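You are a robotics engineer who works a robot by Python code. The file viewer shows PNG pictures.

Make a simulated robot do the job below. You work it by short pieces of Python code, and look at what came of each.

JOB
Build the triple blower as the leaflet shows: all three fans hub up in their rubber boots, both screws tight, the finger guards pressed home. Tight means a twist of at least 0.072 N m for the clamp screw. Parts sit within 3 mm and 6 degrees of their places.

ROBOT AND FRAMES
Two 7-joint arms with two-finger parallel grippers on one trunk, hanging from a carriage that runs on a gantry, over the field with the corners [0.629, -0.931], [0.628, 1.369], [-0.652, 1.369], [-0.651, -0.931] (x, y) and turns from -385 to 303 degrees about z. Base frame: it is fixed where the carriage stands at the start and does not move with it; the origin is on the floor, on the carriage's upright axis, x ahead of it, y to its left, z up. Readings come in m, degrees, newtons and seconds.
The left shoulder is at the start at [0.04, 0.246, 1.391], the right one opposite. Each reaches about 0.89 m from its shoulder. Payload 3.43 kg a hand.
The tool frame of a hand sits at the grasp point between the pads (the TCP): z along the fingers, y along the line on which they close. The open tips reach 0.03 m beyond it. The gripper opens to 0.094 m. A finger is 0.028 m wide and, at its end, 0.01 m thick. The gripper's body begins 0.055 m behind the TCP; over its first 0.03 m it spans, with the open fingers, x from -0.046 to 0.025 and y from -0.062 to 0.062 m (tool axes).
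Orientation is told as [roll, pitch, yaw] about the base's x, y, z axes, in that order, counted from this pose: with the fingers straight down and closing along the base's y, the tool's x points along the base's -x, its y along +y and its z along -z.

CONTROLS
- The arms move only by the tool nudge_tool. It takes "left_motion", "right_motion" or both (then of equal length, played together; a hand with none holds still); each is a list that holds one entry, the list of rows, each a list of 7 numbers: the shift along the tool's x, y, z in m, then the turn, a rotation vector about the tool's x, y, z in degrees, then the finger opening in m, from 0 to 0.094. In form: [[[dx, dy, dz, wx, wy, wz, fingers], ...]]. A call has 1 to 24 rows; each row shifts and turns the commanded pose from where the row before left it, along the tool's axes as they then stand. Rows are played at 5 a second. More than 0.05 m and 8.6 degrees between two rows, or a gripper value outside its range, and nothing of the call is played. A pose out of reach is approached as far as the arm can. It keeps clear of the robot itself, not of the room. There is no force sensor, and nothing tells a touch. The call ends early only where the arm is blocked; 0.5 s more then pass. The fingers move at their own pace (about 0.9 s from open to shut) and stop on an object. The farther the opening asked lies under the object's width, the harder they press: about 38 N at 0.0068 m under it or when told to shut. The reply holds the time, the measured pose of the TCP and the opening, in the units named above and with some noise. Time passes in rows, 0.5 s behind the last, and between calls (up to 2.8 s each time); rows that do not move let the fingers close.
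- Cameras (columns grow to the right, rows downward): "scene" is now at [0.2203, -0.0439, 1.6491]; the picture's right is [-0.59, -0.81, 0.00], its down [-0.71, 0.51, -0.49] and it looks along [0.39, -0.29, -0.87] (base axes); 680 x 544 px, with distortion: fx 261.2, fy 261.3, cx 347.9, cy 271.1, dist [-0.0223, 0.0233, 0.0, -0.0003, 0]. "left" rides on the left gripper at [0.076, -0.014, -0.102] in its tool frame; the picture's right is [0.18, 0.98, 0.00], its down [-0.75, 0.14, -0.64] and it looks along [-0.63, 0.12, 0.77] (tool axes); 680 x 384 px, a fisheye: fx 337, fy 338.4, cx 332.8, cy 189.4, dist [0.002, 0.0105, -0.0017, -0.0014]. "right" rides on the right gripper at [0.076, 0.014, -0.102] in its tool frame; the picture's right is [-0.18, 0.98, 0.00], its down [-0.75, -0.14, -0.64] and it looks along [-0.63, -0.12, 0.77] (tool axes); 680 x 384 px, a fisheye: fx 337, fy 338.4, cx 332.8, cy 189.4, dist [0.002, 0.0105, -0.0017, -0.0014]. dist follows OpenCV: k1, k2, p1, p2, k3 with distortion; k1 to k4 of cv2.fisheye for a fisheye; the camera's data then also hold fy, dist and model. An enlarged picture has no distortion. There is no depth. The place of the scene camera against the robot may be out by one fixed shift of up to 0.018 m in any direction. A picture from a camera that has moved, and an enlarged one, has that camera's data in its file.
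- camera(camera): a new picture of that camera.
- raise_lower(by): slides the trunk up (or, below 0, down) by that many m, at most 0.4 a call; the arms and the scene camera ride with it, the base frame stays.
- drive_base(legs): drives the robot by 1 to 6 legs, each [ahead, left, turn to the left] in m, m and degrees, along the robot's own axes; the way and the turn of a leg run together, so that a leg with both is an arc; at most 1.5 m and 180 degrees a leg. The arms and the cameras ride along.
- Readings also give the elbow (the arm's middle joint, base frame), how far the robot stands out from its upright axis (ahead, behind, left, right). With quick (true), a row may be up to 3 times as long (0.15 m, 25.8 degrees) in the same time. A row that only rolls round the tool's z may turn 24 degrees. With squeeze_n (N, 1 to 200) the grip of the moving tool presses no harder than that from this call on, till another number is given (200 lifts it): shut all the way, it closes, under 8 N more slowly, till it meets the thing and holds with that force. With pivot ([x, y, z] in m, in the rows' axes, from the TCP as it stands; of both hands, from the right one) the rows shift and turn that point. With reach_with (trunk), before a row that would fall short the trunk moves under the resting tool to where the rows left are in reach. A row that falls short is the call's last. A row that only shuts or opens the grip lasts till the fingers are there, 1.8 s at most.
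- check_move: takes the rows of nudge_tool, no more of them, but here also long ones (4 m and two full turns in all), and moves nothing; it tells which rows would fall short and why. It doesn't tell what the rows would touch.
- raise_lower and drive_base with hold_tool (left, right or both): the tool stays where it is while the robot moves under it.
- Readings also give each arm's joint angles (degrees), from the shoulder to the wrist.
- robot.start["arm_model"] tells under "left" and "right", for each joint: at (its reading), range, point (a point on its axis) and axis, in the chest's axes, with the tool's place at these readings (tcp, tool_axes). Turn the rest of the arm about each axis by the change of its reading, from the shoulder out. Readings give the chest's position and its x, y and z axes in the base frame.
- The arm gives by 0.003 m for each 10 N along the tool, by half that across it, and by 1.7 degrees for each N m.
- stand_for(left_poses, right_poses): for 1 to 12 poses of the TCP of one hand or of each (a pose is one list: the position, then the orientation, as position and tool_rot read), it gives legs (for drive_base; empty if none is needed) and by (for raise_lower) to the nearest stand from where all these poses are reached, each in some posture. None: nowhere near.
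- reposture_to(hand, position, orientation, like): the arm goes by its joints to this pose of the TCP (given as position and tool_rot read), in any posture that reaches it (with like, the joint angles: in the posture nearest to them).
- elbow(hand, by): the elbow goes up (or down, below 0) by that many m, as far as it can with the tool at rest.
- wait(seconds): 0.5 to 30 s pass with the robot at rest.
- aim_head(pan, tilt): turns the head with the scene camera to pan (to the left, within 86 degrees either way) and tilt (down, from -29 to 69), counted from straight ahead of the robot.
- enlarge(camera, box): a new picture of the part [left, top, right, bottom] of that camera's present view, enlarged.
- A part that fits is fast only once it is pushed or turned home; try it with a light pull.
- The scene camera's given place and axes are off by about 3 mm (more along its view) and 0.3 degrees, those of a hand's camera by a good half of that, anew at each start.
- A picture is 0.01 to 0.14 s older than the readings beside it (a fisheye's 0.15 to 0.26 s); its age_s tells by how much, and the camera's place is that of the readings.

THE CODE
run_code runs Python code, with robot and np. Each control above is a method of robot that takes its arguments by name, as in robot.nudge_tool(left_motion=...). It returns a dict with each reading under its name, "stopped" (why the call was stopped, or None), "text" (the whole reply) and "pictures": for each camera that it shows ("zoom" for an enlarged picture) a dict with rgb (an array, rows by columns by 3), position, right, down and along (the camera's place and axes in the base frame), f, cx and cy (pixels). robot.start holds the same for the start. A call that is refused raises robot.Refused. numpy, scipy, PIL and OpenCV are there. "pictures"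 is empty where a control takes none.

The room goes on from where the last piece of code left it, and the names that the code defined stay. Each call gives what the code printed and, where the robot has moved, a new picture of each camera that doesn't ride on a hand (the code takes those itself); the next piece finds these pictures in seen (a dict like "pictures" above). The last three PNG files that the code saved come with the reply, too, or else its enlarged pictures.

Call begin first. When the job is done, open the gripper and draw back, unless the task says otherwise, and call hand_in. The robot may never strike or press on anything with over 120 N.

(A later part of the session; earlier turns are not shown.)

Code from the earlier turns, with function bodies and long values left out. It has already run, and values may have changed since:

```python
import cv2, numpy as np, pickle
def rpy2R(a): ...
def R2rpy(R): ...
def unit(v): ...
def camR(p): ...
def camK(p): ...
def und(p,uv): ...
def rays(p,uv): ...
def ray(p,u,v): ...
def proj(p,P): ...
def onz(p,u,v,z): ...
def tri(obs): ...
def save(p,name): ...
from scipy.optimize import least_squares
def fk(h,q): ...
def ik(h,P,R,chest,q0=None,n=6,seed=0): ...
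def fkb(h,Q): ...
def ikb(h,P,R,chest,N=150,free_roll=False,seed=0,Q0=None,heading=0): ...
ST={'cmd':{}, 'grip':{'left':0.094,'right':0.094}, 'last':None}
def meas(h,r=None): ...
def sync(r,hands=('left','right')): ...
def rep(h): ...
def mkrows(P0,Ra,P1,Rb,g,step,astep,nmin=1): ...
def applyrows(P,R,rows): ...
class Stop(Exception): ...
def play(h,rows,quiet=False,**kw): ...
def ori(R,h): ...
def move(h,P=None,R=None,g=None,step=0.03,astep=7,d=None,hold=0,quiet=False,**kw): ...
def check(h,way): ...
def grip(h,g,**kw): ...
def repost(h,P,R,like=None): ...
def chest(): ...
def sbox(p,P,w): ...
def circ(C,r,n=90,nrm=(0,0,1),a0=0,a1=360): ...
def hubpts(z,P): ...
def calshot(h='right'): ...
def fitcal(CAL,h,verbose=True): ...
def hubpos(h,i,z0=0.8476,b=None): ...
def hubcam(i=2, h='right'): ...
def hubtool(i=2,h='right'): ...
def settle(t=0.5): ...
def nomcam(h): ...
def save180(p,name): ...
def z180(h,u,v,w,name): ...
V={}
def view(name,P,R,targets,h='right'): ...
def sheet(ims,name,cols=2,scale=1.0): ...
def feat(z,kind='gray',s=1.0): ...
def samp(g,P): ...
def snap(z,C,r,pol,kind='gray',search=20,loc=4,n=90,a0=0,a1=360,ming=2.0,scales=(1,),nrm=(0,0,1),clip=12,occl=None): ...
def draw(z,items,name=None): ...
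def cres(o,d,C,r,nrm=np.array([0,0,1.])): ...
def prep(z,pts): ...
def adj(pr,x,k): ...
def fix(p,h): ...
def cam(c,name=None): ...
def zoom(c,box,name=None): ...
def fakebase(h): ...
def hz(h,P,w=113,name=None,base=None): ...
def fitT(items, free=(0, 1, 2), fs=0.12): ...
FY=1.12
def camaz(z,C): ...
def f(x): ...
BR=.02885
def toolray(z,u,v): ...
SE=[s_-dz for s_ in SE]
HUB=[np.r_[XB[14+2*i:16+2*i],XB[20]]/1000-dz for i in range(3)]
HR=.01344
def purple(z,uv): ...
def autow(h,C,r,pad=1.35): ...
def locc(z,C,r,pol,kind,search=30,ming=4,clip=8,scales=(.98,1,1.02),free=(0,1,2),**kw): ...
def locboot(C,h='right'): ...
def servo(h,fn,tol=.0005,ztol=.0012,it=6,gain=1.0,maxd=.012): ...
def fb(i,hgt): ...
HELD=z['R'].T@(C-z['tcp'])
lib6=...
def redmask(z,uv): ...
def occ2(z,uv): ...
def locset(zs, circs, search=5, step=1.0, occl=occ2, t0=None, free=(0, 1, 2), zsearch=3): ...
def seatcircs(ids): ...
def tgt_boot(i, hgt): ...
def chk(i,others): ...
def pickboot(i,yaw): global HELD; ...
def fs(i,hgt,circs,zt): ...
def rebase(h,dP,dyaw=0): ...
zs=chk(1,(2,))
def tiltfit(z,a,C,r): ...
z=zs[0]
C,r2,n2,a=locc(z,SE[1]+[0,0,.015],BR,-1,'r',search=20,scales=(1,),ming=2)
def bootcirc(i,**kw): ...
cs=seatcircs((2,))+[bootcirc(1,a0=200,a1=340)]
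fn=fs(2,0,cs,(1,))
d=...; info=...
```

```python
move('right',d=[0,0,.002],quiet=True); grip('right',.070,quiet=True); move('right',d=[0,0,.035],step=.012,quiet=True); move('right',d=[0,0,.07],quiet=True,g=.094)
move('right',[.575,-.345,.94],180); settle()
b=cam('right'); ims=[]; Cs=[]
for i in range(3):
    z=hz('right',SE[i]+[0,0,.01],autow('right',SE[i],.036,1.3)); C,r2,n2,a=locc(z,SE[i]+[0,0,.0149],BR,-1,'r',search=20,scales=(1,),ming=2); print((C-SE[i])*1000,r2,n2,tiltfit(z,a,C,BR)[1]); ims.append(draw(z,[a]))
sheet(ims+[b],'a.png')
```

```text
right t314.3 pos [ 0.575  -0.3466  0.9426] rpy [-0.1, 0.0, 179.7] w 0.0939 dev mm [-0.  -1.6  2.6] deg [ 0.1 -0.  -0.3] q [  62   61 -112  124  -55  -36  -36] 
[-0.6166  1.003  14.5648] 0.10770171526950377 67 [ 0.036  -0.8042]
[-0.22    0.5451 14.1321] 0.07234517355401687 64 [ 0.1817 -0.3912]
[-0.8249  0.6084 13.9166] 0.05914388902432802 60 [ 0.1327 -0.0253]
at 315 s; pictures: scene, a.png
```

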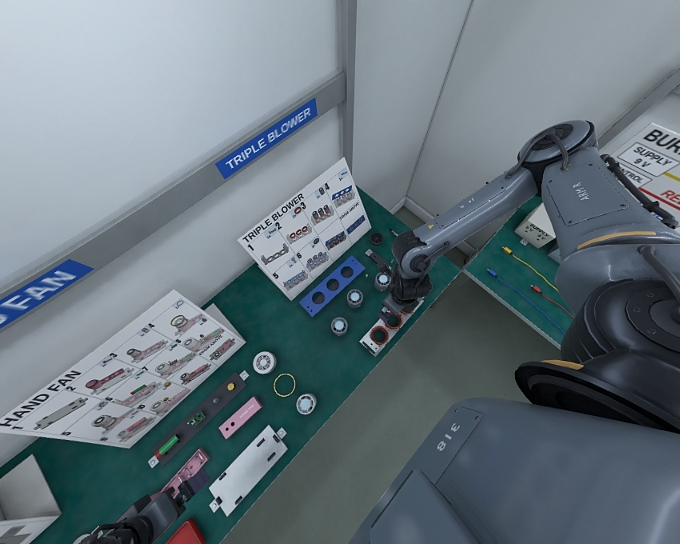

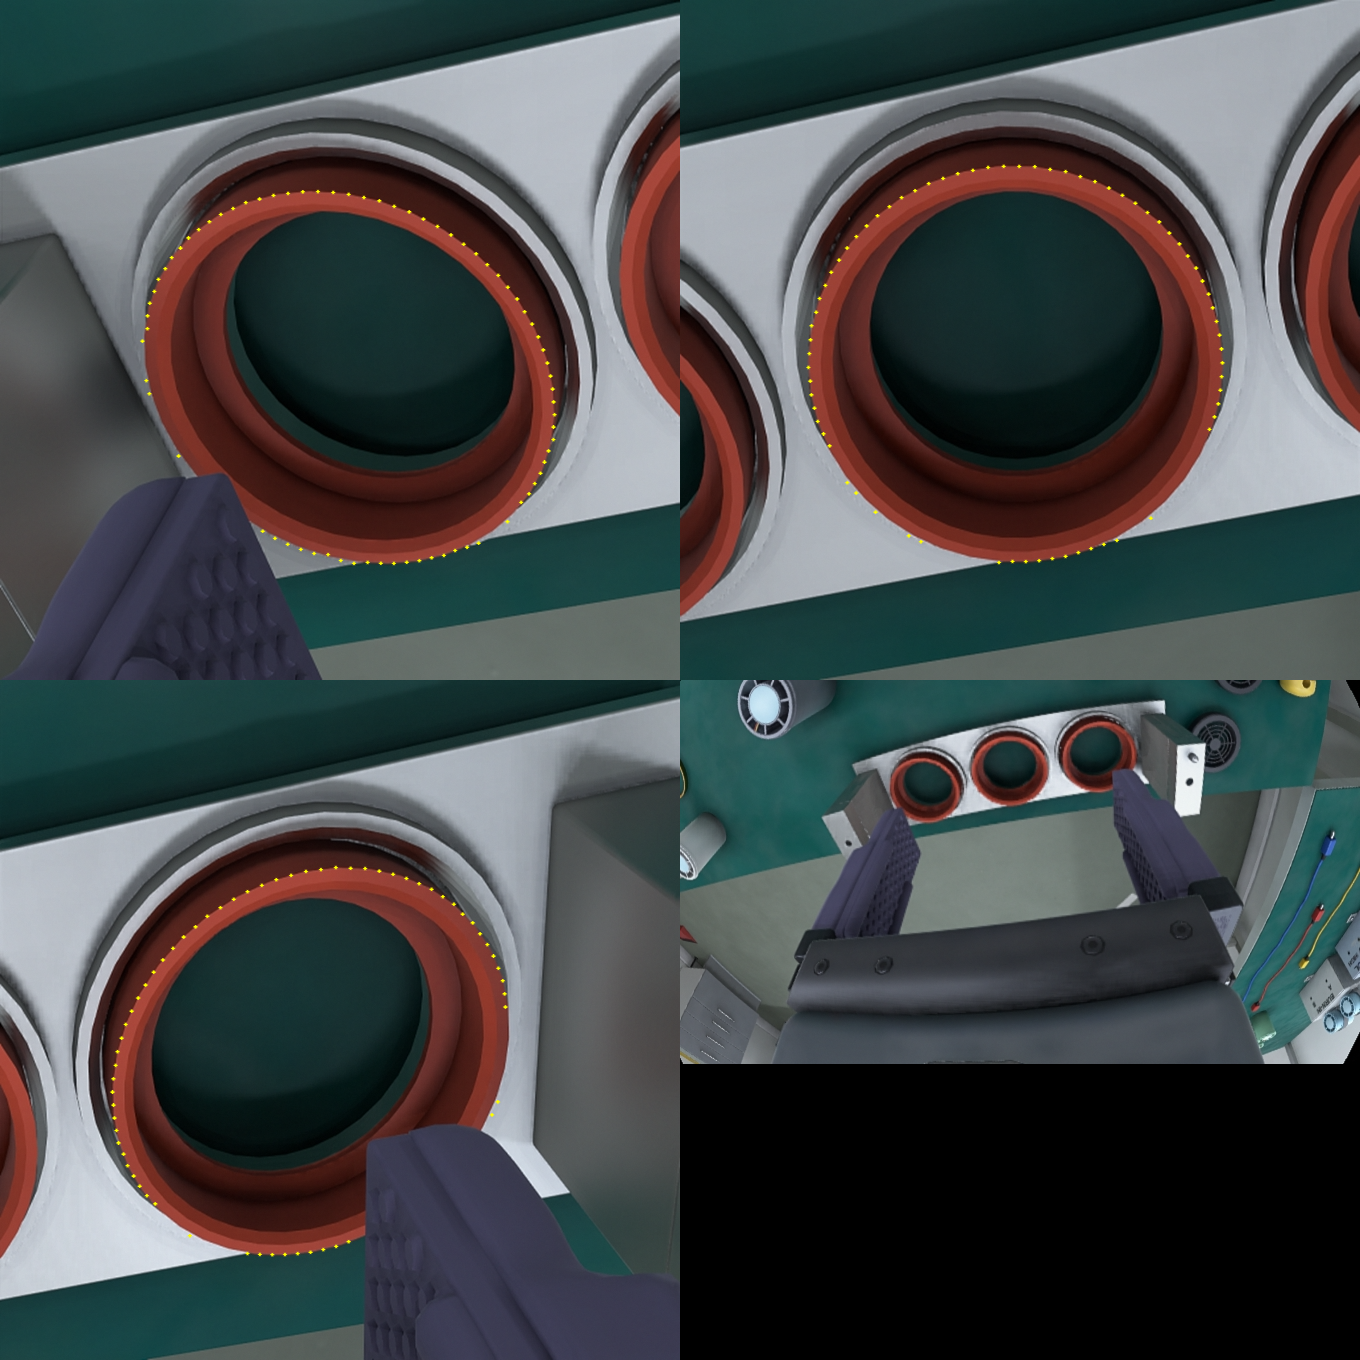

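```python
lib6+=r'''
def ortho(z,C,half,n=500,grid=None):
    # top view at height C[2]; picture up = +x, picture left = +y
    a=np.linspace(half,-half,n); X,Y=np.meshgrid(a,a,indexing='ij'); P=np.stack([C[0]+X,C[1]+Y,np.full_like(X,C[2])],-1).reshape(-1,3)
    uv=proj(z,P).reshape(n,n,2).astype(np.float32); im=cv2.remap(z['rgb'],uv[...,0],uv[...,1],cv2.INTER_CUBIC)
    cv2.drawMarker(im,(n//2,n//2),(255,255,0),cv2.MARKER_CROSS,10,1); return im
def lochub(C,h='right',w=None):
    z=hz(h,C,w or autow(h,C,.027,1.3)); C,rms,n,a=locc(z,np.array(C),HR,-1,'gray',search=40,ming=8,clip=25); ST['img']=draw(z,[a]); return C,z,rms,n
def leadangle(z,C):
    a=np.arange(0,360,.5); best=[]
    v=0
    for r in (.017,.018,.019,.020,.021):
        uv=proj(z,circ(C-[0,0,.0005],r,720)); v=v+samp(feat(z,'r'),uv)-samp(feat(z,'b'),uv)
    v=np.maximum(v-20,0); ang=np.angle((v*np.exp(1j*np.radians(a))).sum()); return np.degrees(ang)%360
'''
open('/workdir/lib6.py','w').write(lib6); exec(lib6)
print(circ([0,0,0],1,4))
ims=[]; LA=[]
for i in range(3):
    move('right',HUB[i]+[-.015,0,.10],150,quiet=True); settle()
    C,z,rms,n=lochub(HUB[i]); LA.append(leadangle(z,C)); print((C-HUB[i])*1000,rms,n,LA[-1]); ims.append(ortho(z,C,.032,640)); V['fan%d'%i]=(z,C)
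sheet(ims+[z],'a.png')
```

```text
[[ 1.  0.  0.]
 [ 0.  1.  0.]
 [-1.  0.  0.]
 [-0. -1.  0.]]
[-0.023  -0.6159  0.22  ] 0.031781685080997955 90 128.45333478192092
[ 1.0648 -0.0093  0.8763] 0.03137923614995745 90 177.37891605112597
[-1.7981 -0.6042  1.2248] 0.031212419844266735 90 132.73262176234832
at 320 s; pictures: scene, a.png
```

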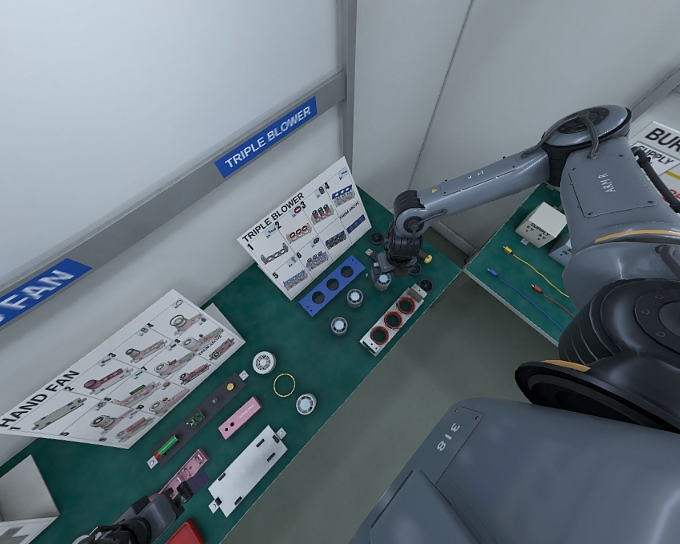

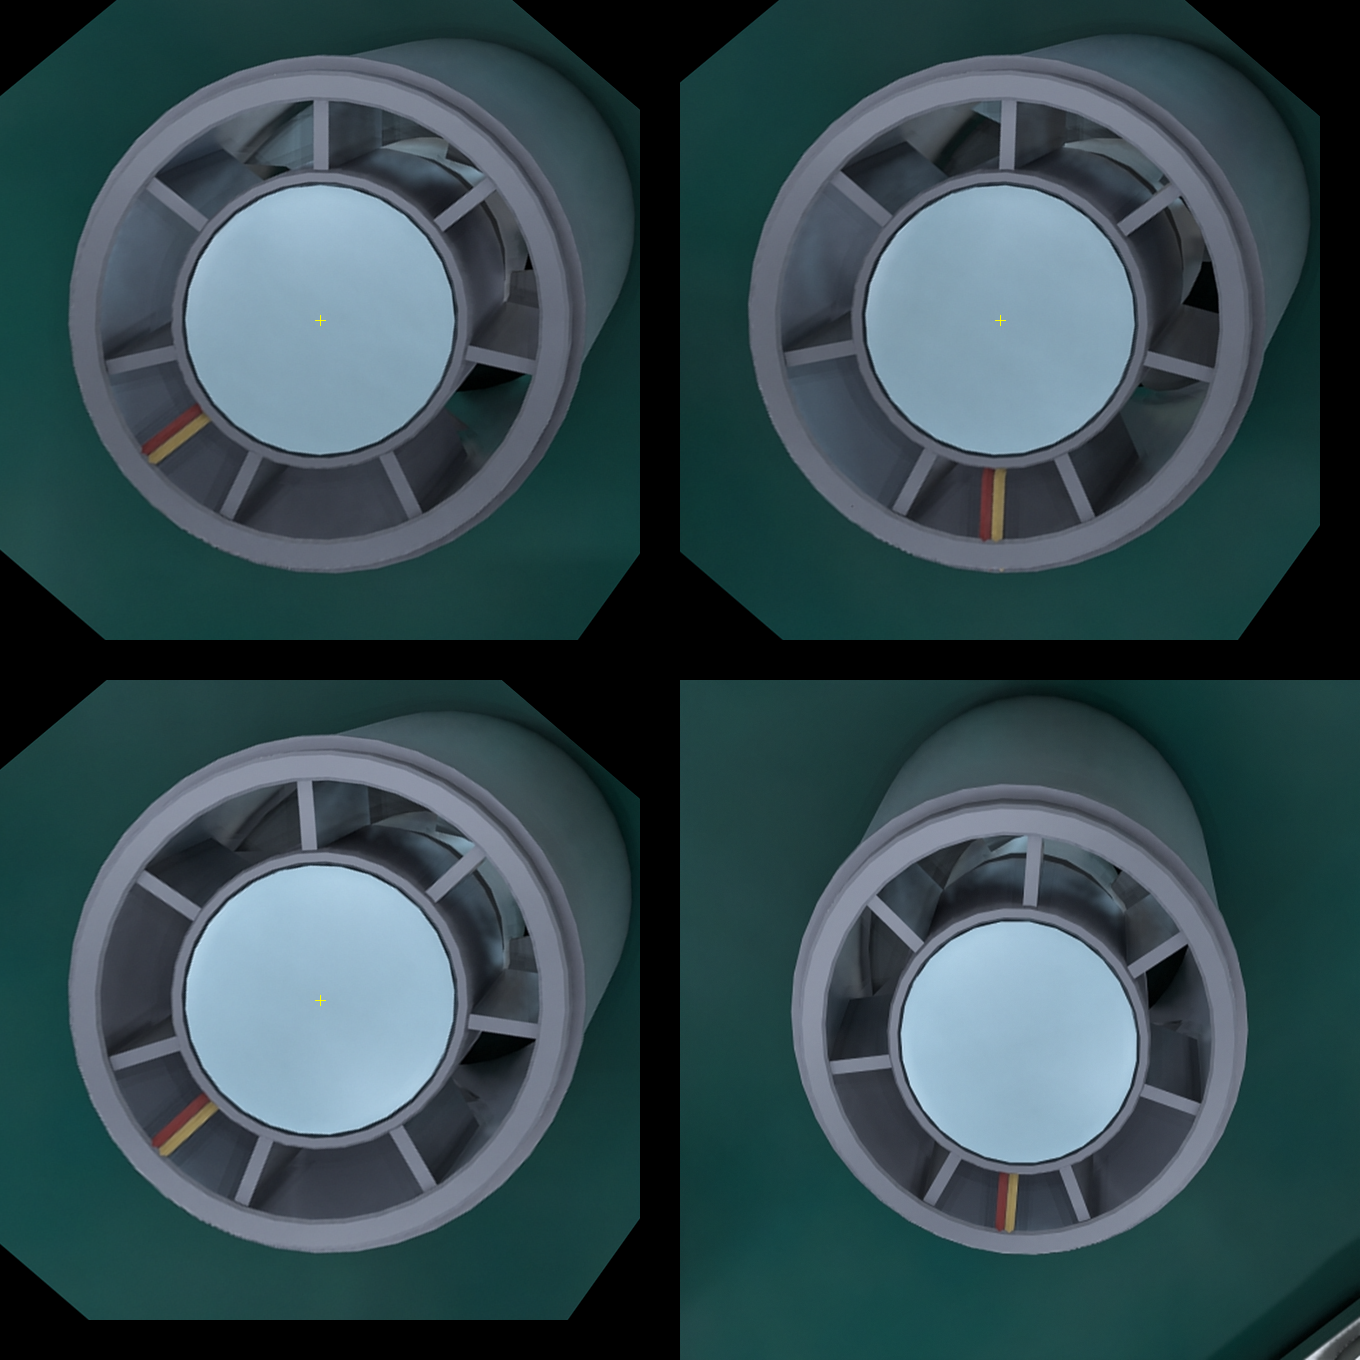

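```python
z,C=V['fan1']; az=camaz(z,C)
for r_ in (.0245,.025,.0255):
    b_=snap(z,C-[0,0,.0672],r_,-1,'r',search=0,loc=10,a0=az-60,a1=az+60,n=40,ming=1.0); t2,rms2,n2,_=fitT([(z,b_,C-[0,0,.0672],r_)],free=(2,)); print(r_,t2*1000,rms2,n2)
def fh(i,hgt):
    def fn():
        C,z,rms,n=lochub(HUB[i]); return C+[0,0,hgt]-z['tcp'],(round(rms,3),n,round(leadangle(z,C),1))
    return fn
def pickfan(i,yaw):
    move('right',HUB[i]+[0,0,.10],yaw,g=.076,quiet=True)
    move('right',HUB[i]+[0,0,.045],quiet=True)
    d=servo('right',fh(i,.043),tol=.0015,ztol=.004)
    move('right',d=d+[0,0,-.033],step=.01,quiet=True)
    servo('right',fh(i,.010),tol=.001,ztol=.0015)
    grip('right',0.0,squeeze_n=25)
    move('right',d=[0,0,.03],step=.01); settle()
    C,z,rms,n=lochub(HUB[i]+[0,0,.03]); H=z['R'].T@(C-z['tcp']); print('in tool',H*1000,rms,n,'lead',leadangle(z,C)); return H,C,z
move('right',HUB[1]+[0,0,.11],75,quiet=True)
HELD,C,z=pickfan(1,LA[1]-180)
z2=hz('right',C-[0,0,.035],260); sheet([ST['img'],draw(z2,[circ(C-[0,0,.0672],.025)])],'a.png')
```

```text
0.0245 [0.     0.     1.7742] 0.10553252669287216 40
0.025 [0.     0.     5.4132] 0.12769029199685683 32
0.0255 [ 0.    0.   10.76] 0.17810111818714927 8
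  servo 0 [ 0.52  0.75 -0.42] (0.04, 90, np.float64(178.0))
  servo 0 [-0.11 -0.71 -1.44] (0.042, 90, np.float64(178.0))
right t330.8 pos [ 0.6906 -0.2978  0.8584] rpy [0.0, -0.2, -2.6] w 0.0516 dev mm [-1.1 -1.4 -0.4] deg [-0.  -0.2  0. ] q [ 47  42 -90  92 -58 -31 133] 
right t331.9 pos [ 0.6917 -0.2982  0.8895] rpy [0.0, -0.2, -2.7] w 0.0516 dev mm [-0.  -1.8  0.7] deg [-0.  -0.2 -0.1] q [ 49  45 -89  98 -63 -32 137] 
in tool [ 0.0456 -0.3655 11.4992] 0.0358689423236382 90 lead 177.9483423138023
at 332 s; pictures: scene, a.png
```

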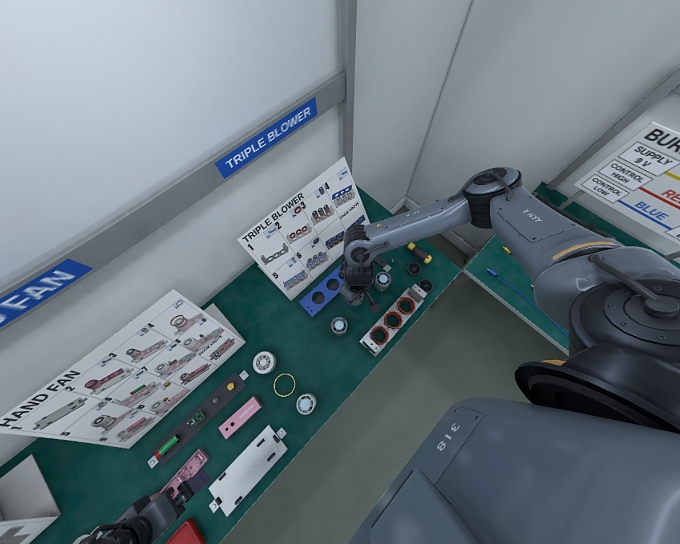

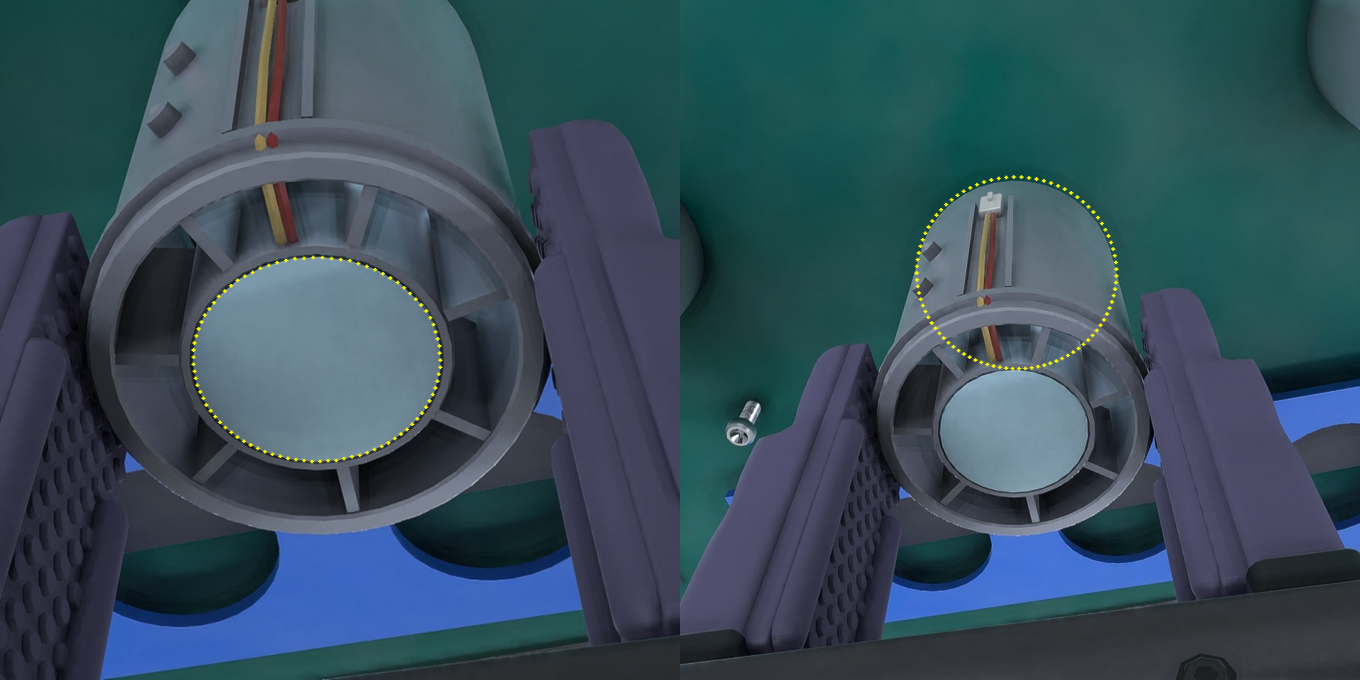

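```python
def fanbottom(C,h='right'):
    z=hz(h,C-[0,0,.062],150); az=camaz(z,C); Cb=C-[0,0,.0654]
    a=snap(z,Cb,.0245,-1,'r',search=0,loc=14,a0=az-75,a1=az+75,n=50,ming=1.0); t,rms,n,_=fitT([(z,a,Cb,.0245)],free=(0,1))
    a=snap(z,Cb+t,.0245,-1,'r',search=0,loc=3,a0=az-75,a1=az+75,n=50,ming=1.0); t,rms,n,_=fitT([(z,a,Cb,.0245)],free=(0,1)); ST['img2']=draw(z,[a])
    print('bottom offset',t*1000,rms,n); return z['R'].T@(C-[0,0,.0672]+t-z['tcp'])
HB=fanbottom(C); print(HB*1000); im2=ST['img2']
move('right',d=[0,0,.09],quiet=True)
move('right',[.60,-.28,1.0],90+FY-0.6,quiet=True)
FANZ=.002
def tgt_fan(i,hgt): return SE[i]+[0,0,FANZ+hgt]
move('right',tgt_fan(0,.10)-ST['cmd']['right'][1]@HB,quiet=True)
move('right',tgt_fan(0,.028)-ST['cmd']['right'][1]@HB); settle()
def ff(i,hgt,circs,zt):
    def fn():
        zs=[hz('right',SE[j]+[0,0,.01],autow('right',SE[j],.034,1.2)) for j in zt]
        t,rms,n,N=locset(zs,circs,search=4,zsearch=4.5,occl=purple); z=zs[0]; ST['z']=z
        C,zh,r2,n2=lochub(z['tcp']+z['R']@HELD)
        return tgt_fan(i,hgt)+t-(z['tcp']+z['R']@HB),(np.round(t*1000,1),round(rms,3),n,N,'slip',np.round((zh['R'].T@(C-zh['tcp'])-HELD)*1000,1),'dev',np.round((meas('right')[0]-ST['cmd']['right'][0])*1000,1))
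    return fn
cs=[bootcirc(1),bootcirc(0,a0=180,a1=360)]
print(ff(0,.02,cs,(1,0))()); sheet(ST['imgs']+[im2,ST['img']],'a.png')
```

```text
bottom offset [-0.161 -0.166  0.   ] 0.07063659463401016 50
[ 0.4584 -0.545  78.6981]
right t338.8 pos [ 0.5466 -0.272   0.9005] rpy [-0.1, 0.3, 90.3] w 0.0516 dev mm [-0.8 -1.8 -0.3] deg [-0.3 -0.1 -0.2] q [  56   46 -114  119  -55  -43   64] 
(array([ 0.0015,  0.0026, -0.0089]), (array([ 0.3,  1.3, -0.6]), 0.076, 115, 115, 'slip', array([-0.2, -0. ,  0.3]), 'dev', array([-0.8, -1.7,  0.1])))
at 339 s; pictures: scene, a.png
```

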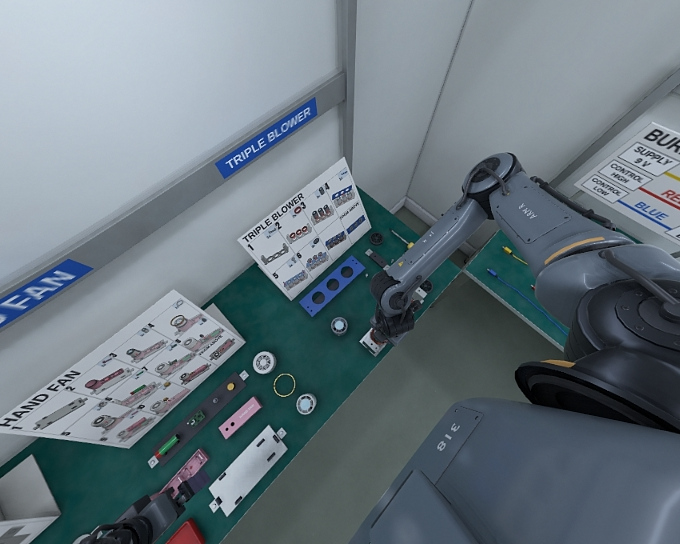

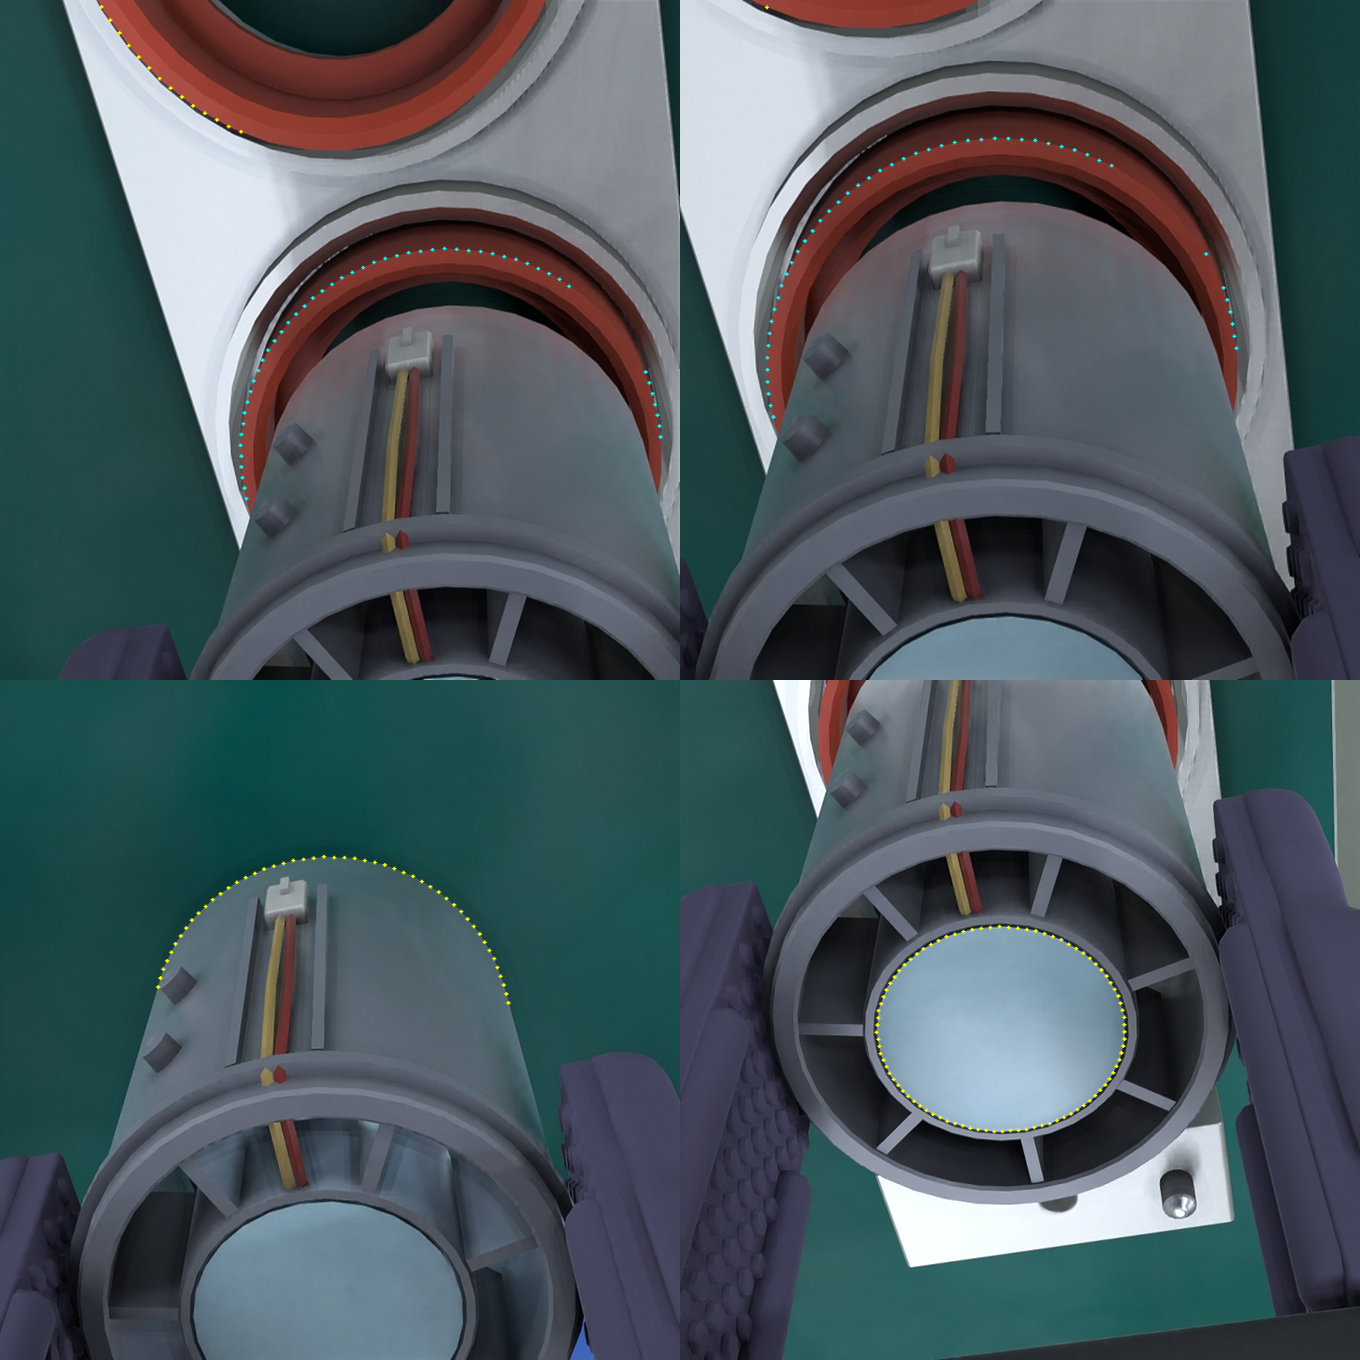

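```python
def rimcirc(i,**kw): return (SE[i]+[0,0,.00616],.03137,1,'gray',kw)
cs=[bootcirc(1),bootcirc(0,a0=180,a1=360,ming=2),rimcirc(0,a0=190,a1=350)]
servo('right',ff(0,.016,cs,(1,0)),tol=.0007)
def lower(fn,maxstep=.003,n=9,stop=-.0006):
    d,info=fn(); dev0=info[7][2]
    for k in range(n):
        stp=max(d[2]-.0003,-maxstep); lat=np.clip(d[:2]*.6,-.0008,.0008)
        move('right',d=[lat[0],lat[1],stp],quiet=True,step=.002); settle(); d,info=fn(); print(np.round(d*1000,2),info)
        if d[2]>stop or abs(info[5][2])>1 or info[7][2]-dev0>3.5: break
lower(ff(0,0,cs,(1,0)))
sheet(ST['imgs'],'a.png')
```

```text
servo 0 [  1.49   2.46 -12.66] (array([ 0.2,  1. , -0.3]), 0.115, 237, 238, 'slip', array([-0.2, -0. ,  0.3]), 'dev', array([-0.8, -1.7,  0.1]))
Traceback (most recent call last):
  File "code54", line 4, in <module>
    servo('right',ff(0,.016,cs,(1,0)),tol=.0007)
    ~~~~~^^^^^^^^^^^^^^^^^^^^^^^^^^^^^^^^^^^^^^^
Stop: servo error too large
at 340 s; pictures: scene, 903_zoom.png, 904_zoom.png, 905_zoom.png
```

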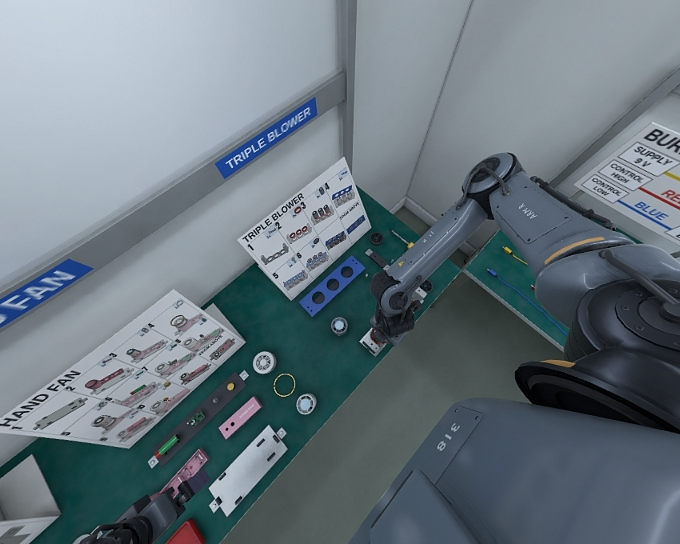

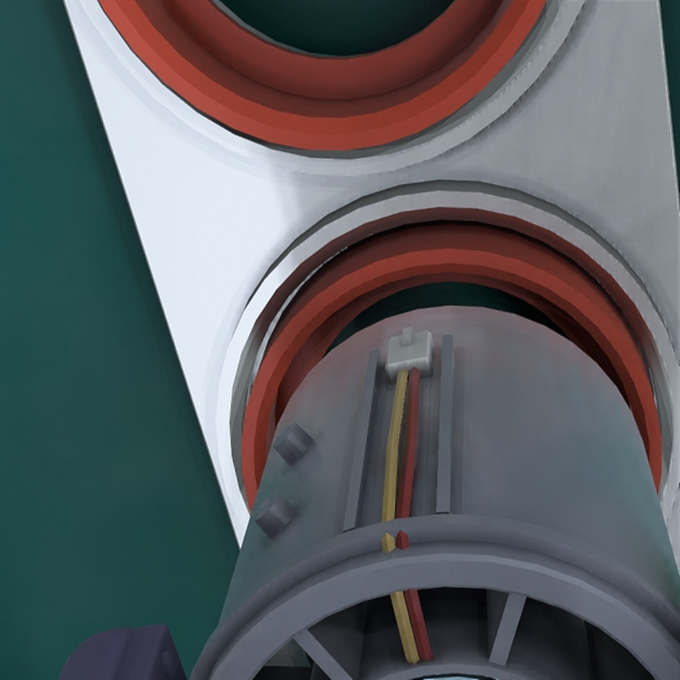

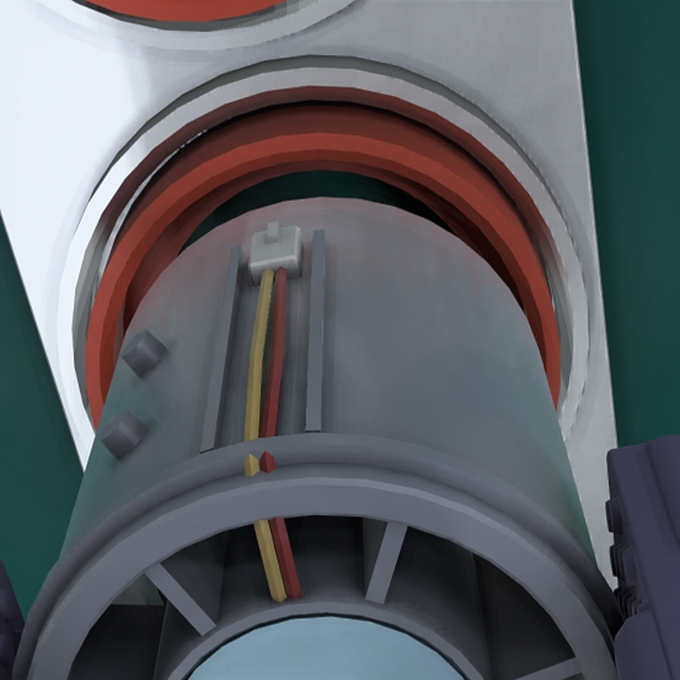

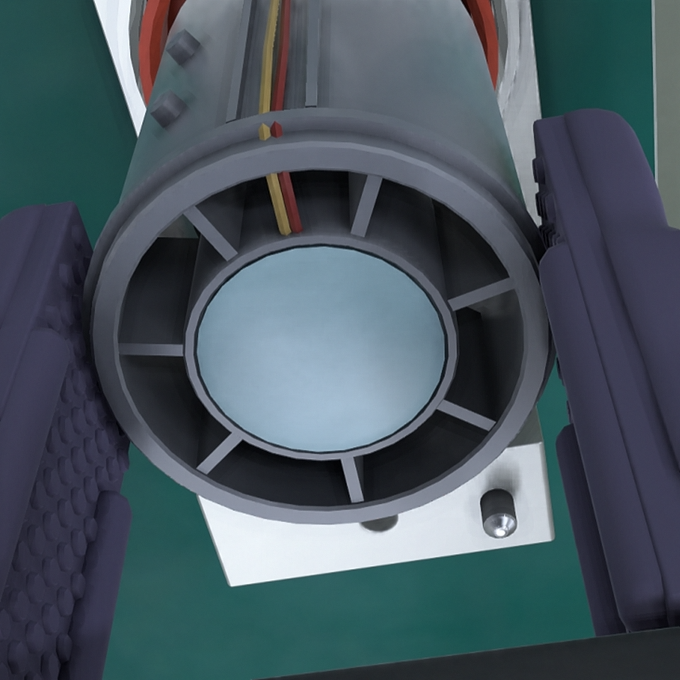

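```python
def lower(fn,maxstep=.003,n=9,stop=-.0006):
    d,info=fn(); dev0=info[7][2]
    for k in range(n):
        stp=max(d[2]-.0003,-maxstep); lat=np.clip(d[:2]*.6,-.0008,.0008)
        move('right',d=[lat[0],lat[1],stp],quiet=True,step=.002); settle(); d,info=fn(); print(np.round(d*1000,2),info)
        if d[2]>stop or abs(info[5][2])>1 or info[7][2]-dev0>3.5: break
servo('right',ff(0,.016,cs,(1,0)),tol=.0007,maxd=.018)
lower(ff(0,0,cs,(1,0)))
sheet(ST['imgs'],'a.png')
```

```text
servo 0 [  1.51   2.43 -12.59] (array([ 0.2,  1. , -0.4]), 0.114, 235, 235, 'slip', array([-0.2, -0. ,  0.3]), 'dev', array([-0.8, -1.7,  0.1]))
  servo 1 [-1.81 -0.91 -0.86] (array([0.1, 1.5, 0.2]), 0.113, 224, 224, 'slip', array([-0.2, -0. ,  0.2]), 'dev', array([ 1.4, -1.7, -0.6]))
  servo 2 [0.52 0.28 1.12] (array([0. , 0.3, 0.3]), 0.119, 224, 224, 'slip', array([-0.2, -0.1,  0.4]), 'dev', array([ 0.8, -0. , -0.9]))
[  0.38   0.17 -12.4 ] (array([ 0.9,  1. , -0.4]), 0.118, 212, 212, 'slip', array([-0.2, -0.1,  0.4]), 'dev', array([ 0.7, -1.9,  0.1]))
[ -0.34  -0.62 -10.41] (array([0.4, 0.5, 0. ]), 0.099, 179, 179, 'slip', array([-0.2, -0. ,  0.2]), 'dev', array([ 0.2, -1.2,  0.6]))
[-0.48 -0.61 -7.  ] (array([0.4, 0.5, 0.1]), 0.094, 175, 175, 'slip', array([-0.1, -0. ,  0.2]), 'dev', array([ 0.5, -0.6,  1. ]))
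[ 0.24  0.18 -3.88] (array([0.7, 1. , 0.4]), 0.105, 176, 176, 'slip', array([-0.2, -0. ,  0.2]), 'dev', array([ 0.6, -0.3, -0.5]))
[ 0.07  0.18 -0.76] (array([-0.1,  0.3, -0.3]), 0.106, 179, 180, 'slip', array([-0.2,  0. ,  0.2]), 'dev', array([ 1.1, -1.1,  0.6]))
[-0.09  0.29 -0.66] (array([ 0. ,  0.1, -0.6]), 0.11, 180, 180, 'slip', array([-0.2, -0. ,  0.2]), 'dev', array([ 1.2, -1.3,  1.2]))
[-0.08  0.52 -0.61] (array([-1.1,  0.3, -0.2]), 0.111, 180, 180, 'slip', array([-0. , -0. ,  0.1]), 'dev', array([ 1.5, -1.8,  2.1]))
[-0.09  0.58 -0.55] (array([-1.1,  0.3, -0.2]), 0.105, 175, 175, 'slip', array([-0. , -0. ,  0.1]), 'dev', array([ 1.6, -2.2,  3. ]))
at 351 s; pictures: scene, a.png
```

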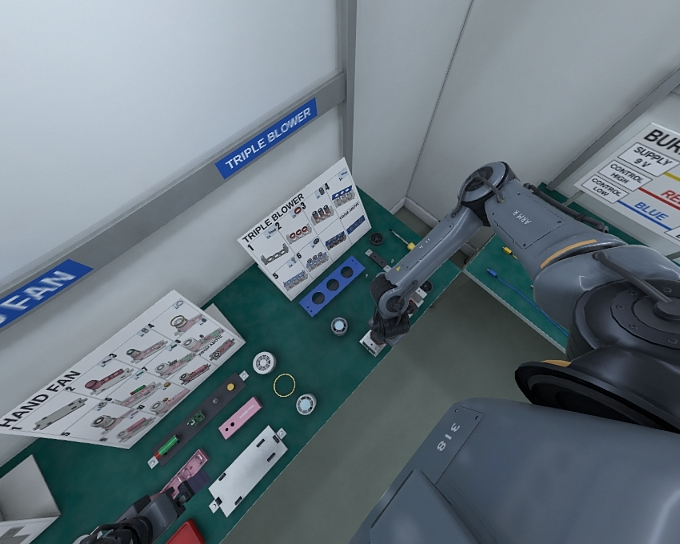

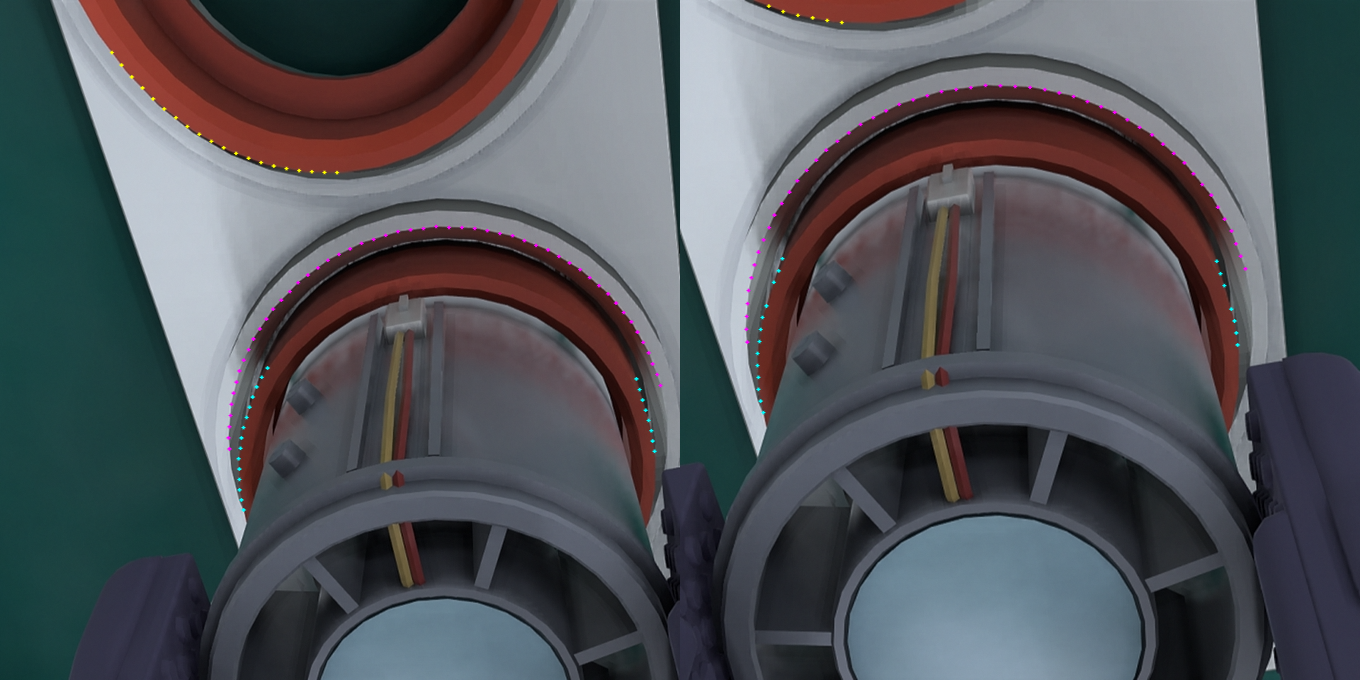

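```python
FANZ=.0026
def release_fan():
    move('right',d=[0,0,.0015],quiet=True); grip('right',.072,quiet=True); move('right',d=[0,0,.04],step=.012,quiet=True); move('right',d=[0,0,.05],quiet=True)
release_fan(); settle()
C,z,rms,n=lochub(SE[0]+[0,0,.0698]); print('fan rel seat',(C-SE[0])*1000,rms,n,leadangle(z,C)); im0=ST['img']
HELD,C,z=pickfan(2,LA[2]); la=leadangle(z,C); HB=fanbottom(C); print(HB*1000)
move('right',d=[0,0,.09],quiet=True)
move('right',[.61,-.41,1.0],200,quiet=True)
move('right',[.58,-.41,1.0],LA[2]+(270+FY-la),quiet=True)
move('right',tgt_fan(2,.10)-ST['cmd']['right'][1]@HB,quiet=True)
move('right',tgt_fan(2,.024)-ST['cmd']['right'][1]@HB); settle()
cs=[bootcirc(1),bootcirc(2,a0=0,a1=180,ming=2),rimcirc(2,a0=10,a1=170)]
print(ff(2,.016,cs,(1,2))()); sheet(ST['imgs']+[im0,ST['img']],'a.png')
```

```text
fan rel seat [-0.047  -0.0158 69.7479] 0.027784943380047344 90 270.95592089538434
  servo 0 [-0.05 -0.92 -1.5 ] (0.035, 90, np.float64(132.7))
  servo 0 [ 0.27  1.64 -1.89] (0.038, 90, np.float64(132.6))
  servo 1 [ 0.31 -0.03  0.31] (0.036, 90, np.float64(132.6))
right t362.0 pos [ 0.6664 -0.4126  0.8562] rpy [0.1, -0.1, 132.7] w 0.0517 dev mm [-0.  -3.3  0.4] deg [ 0.   0.1 -0. ] q [  63   55 -116   96  -42  -20   -6] 
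right t363.1 pos [ 0.6659 -0.4104  0.8862] rpy [0.1, -0.1, 132.7] w 0.0517 dev mm [-0.5 -1.1  0.4] deg [ 0.   0.1 -0. ] q [  65   58 -115  101  -46  -21   -5] 
in tool [ 0.2746 -0.348   9.6635] 0.035773427585003466 90 lead 132.67076620302495
bottom offset [ 0.1038 -0.2119  0.    ] 0.06394029662332876 50
[ 0.6592 -0.3591 76.8628]
right t371.5 pos [ 0.5517 -0.4132  0.8952] rpy [0.1, -0.2, -89.1] w 0.0517 dev mm [ 0.7 -2.6 -0.3] deg [-0.2 -0.1 -0.3] q [  64   68 -125  118  -37  -33 -145] 
(array([-0.0015,  0.0019, -0.0085]), (array([-0.6, -1.2,  0.2]), 0.113, 201, 204, 'slip', array([ 0.1,  0. , -0.1]), 'dev', array([ 0.7, -2.5,  0.1])))
at 372 s; pictures: scene, a.png
```

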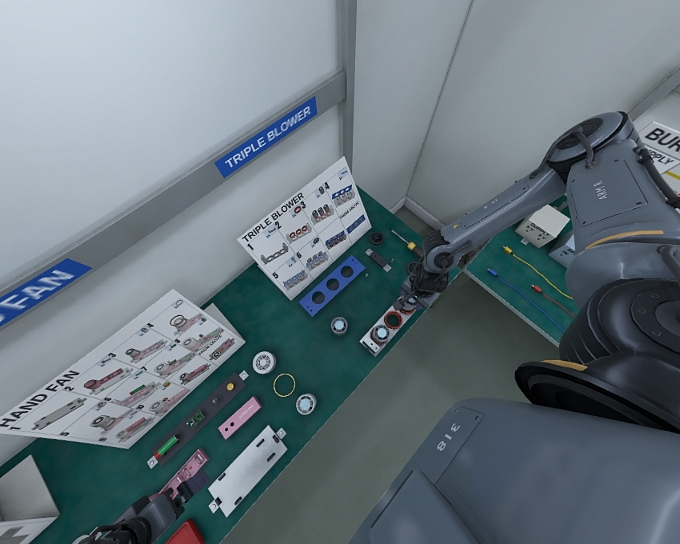

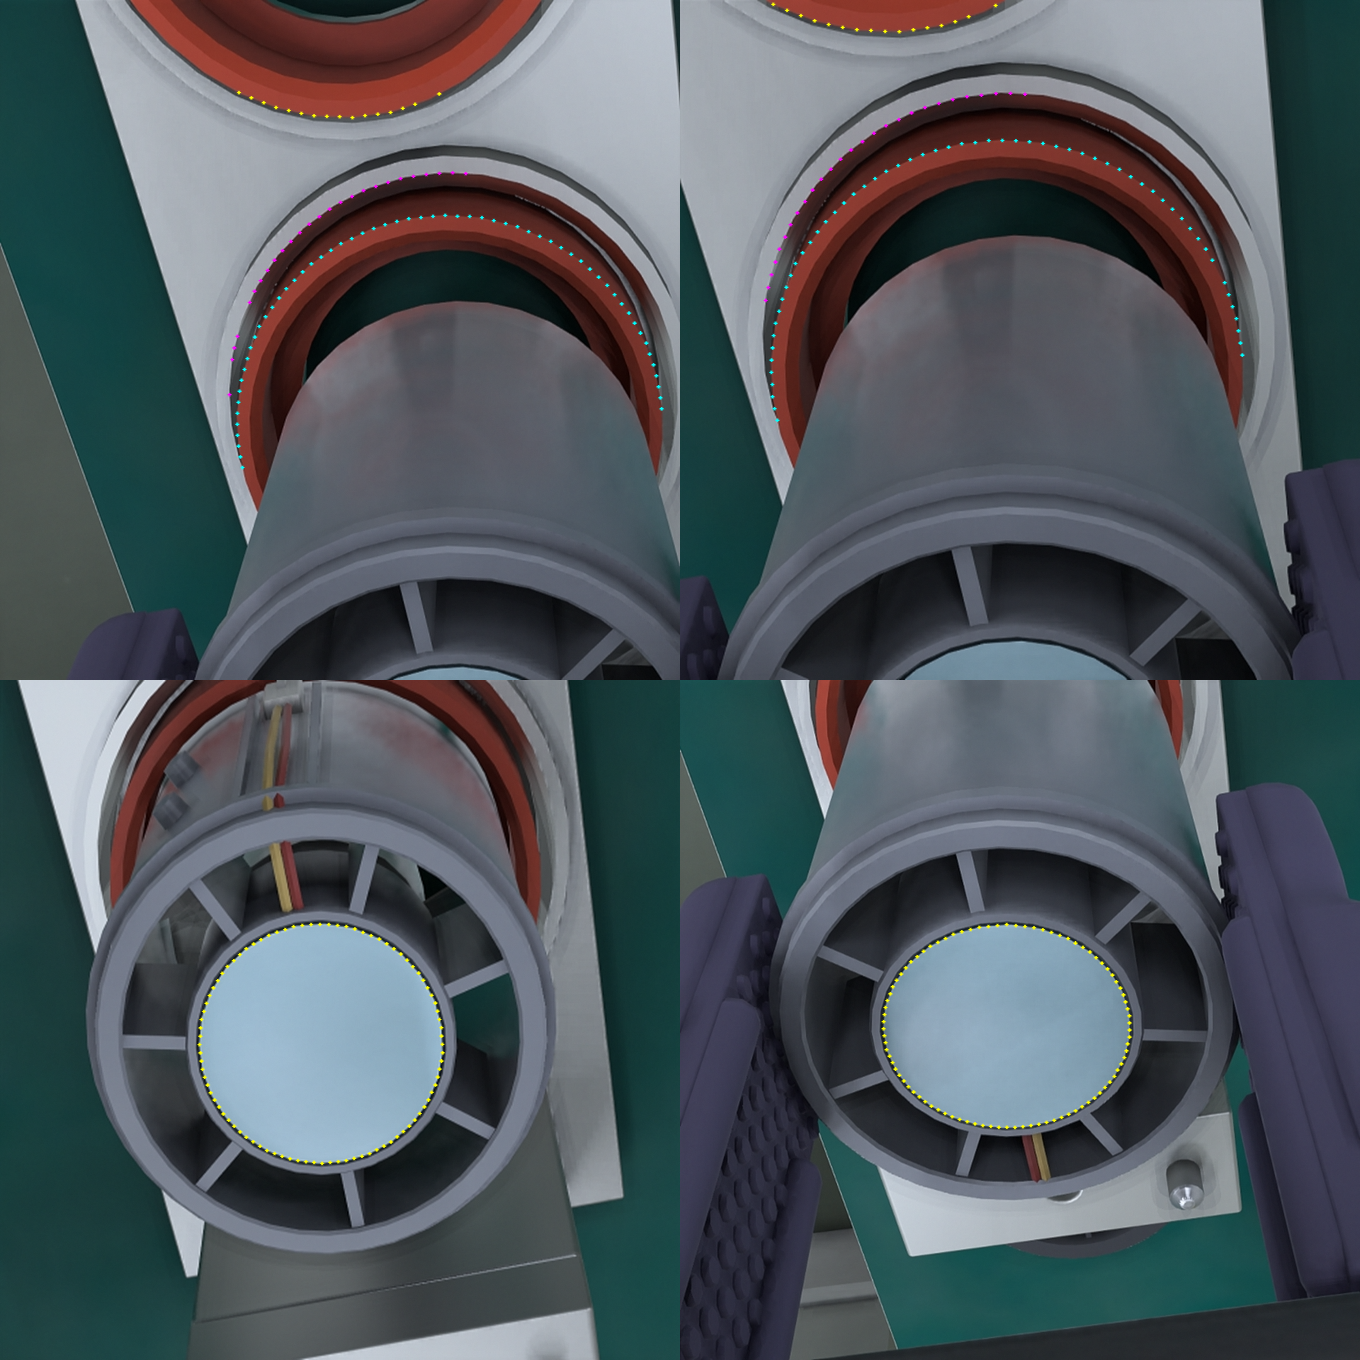

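```python
servo('right',ff(2,.016,cs,(1,2)),tol=.0008,maxd=.018)
lower(ff(2,0,cs,(1,2)),stop=-.0007)
im=ST['imgs']
release_fan(); settle()
C,z,rms,n=lochub(SE[2]+[0,0,.0698]); print('fan rel seat',(C-SE[2])*1000,rms,n,leadangle(z,C)); im0=ST['img']
# relative view: hubs against the middle boot
move('right',[.565,-.34,.96],180,quiet=True); settle()
zb=hz('right',SE[1]+[0,0,.01],autow('right',SE[1],.036,1.3)); Cb,r2,n2,a=locc(zb,SE[1]+[0,0,.0149],BR,-1,'red',search=20,scales=(1,),ming=2); print('boot2',(Cb-SE[1])*1000,r2,n2)
REL={}
for i in (0,2):
    C,z,rms,n=lochub(SE[i]+[0,0,.0698]); REL[i]=C-Cb; print(i,(C-SE[i])*1000,'rel boot2',(C-Cb)*1000,rms,n)
sheet(im+[im0,draw(zb,[a])],'a.png')
```

```text
servo 0 [ -1.6    1.7  -10.17] (array([-0.6, -1.5, -1.4]), 0.13, 215, 219, 'slip', array([ 0.1,  0. , -0.1]), 'dev', array([ 0.8, -2.5,  0.2]))
  servo 1 [ 0.13 -0.3   0.15] (array([-0.5, -0. , -1.4]), 0.122, 214, 221, 'slip', array([ 0.1,  0. , -0.1]), 'dev', array([ 0.1, -2.3, -1.6]))
[ -0.01   0.22 -12.57] (array([-0.9,  0.6, -0.9]), 0.123, 203, 208, 'slip', array([ 0.1, -0. , -0.1]), 'dev', array([ 1.1, -2.1, -0.2]))
[  0.75  -0.68 -10.33] (array([-1. ,  1.4, -2.7]), 0.132, 218, 224, 'slip', array([ 0.1, -0. , -0.1]), 'dev', array([-0.6, -1.6,  1.4]))
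[ 0.43  0.52 -4.25] (array([-0.4,  0.7, -0.5]), 0.131, 208, 214, 'slip', array([ 0.1,  0. , -0.1]), 'dev', array([-0.2, -0.1, -1.2]))
[ 0.22 -0.89 -1.22] (array([-1.1,  1.7,  0.7]), 0.122, 222, 224, 'slip', array([ 0.1, -0. ,  0. ]), 'dev', array([ 0. , -0.2,  1. ]))
[0.39 0.61 0.22] (array([-0.1,  0.9,  1.9]), 0.135, 225, 225, 'slip', array([ 0.1,  0. , -0.1]), 'dev', array([-0.1, -2.3,  0.7]))
fan rel seat [-1.0378  0.0889 69.4619] 0.031528008121501264 90 273.67505746448916
boot2 [ 0.6419  0.8727 14.0219] 0.037806270692292816 90
0 [ 0.8503  1.1118 69.7653] rel boot2 [-1.1528 69.8658 55.7434] 0.030013975922887116 65
2 [ 0.3163  0.6598 69.5444] rel boot2 [  1.0357 -69.8395  55.5225] 0.0286660832237131 73
at 387 s; pictures: scene, a.png
```

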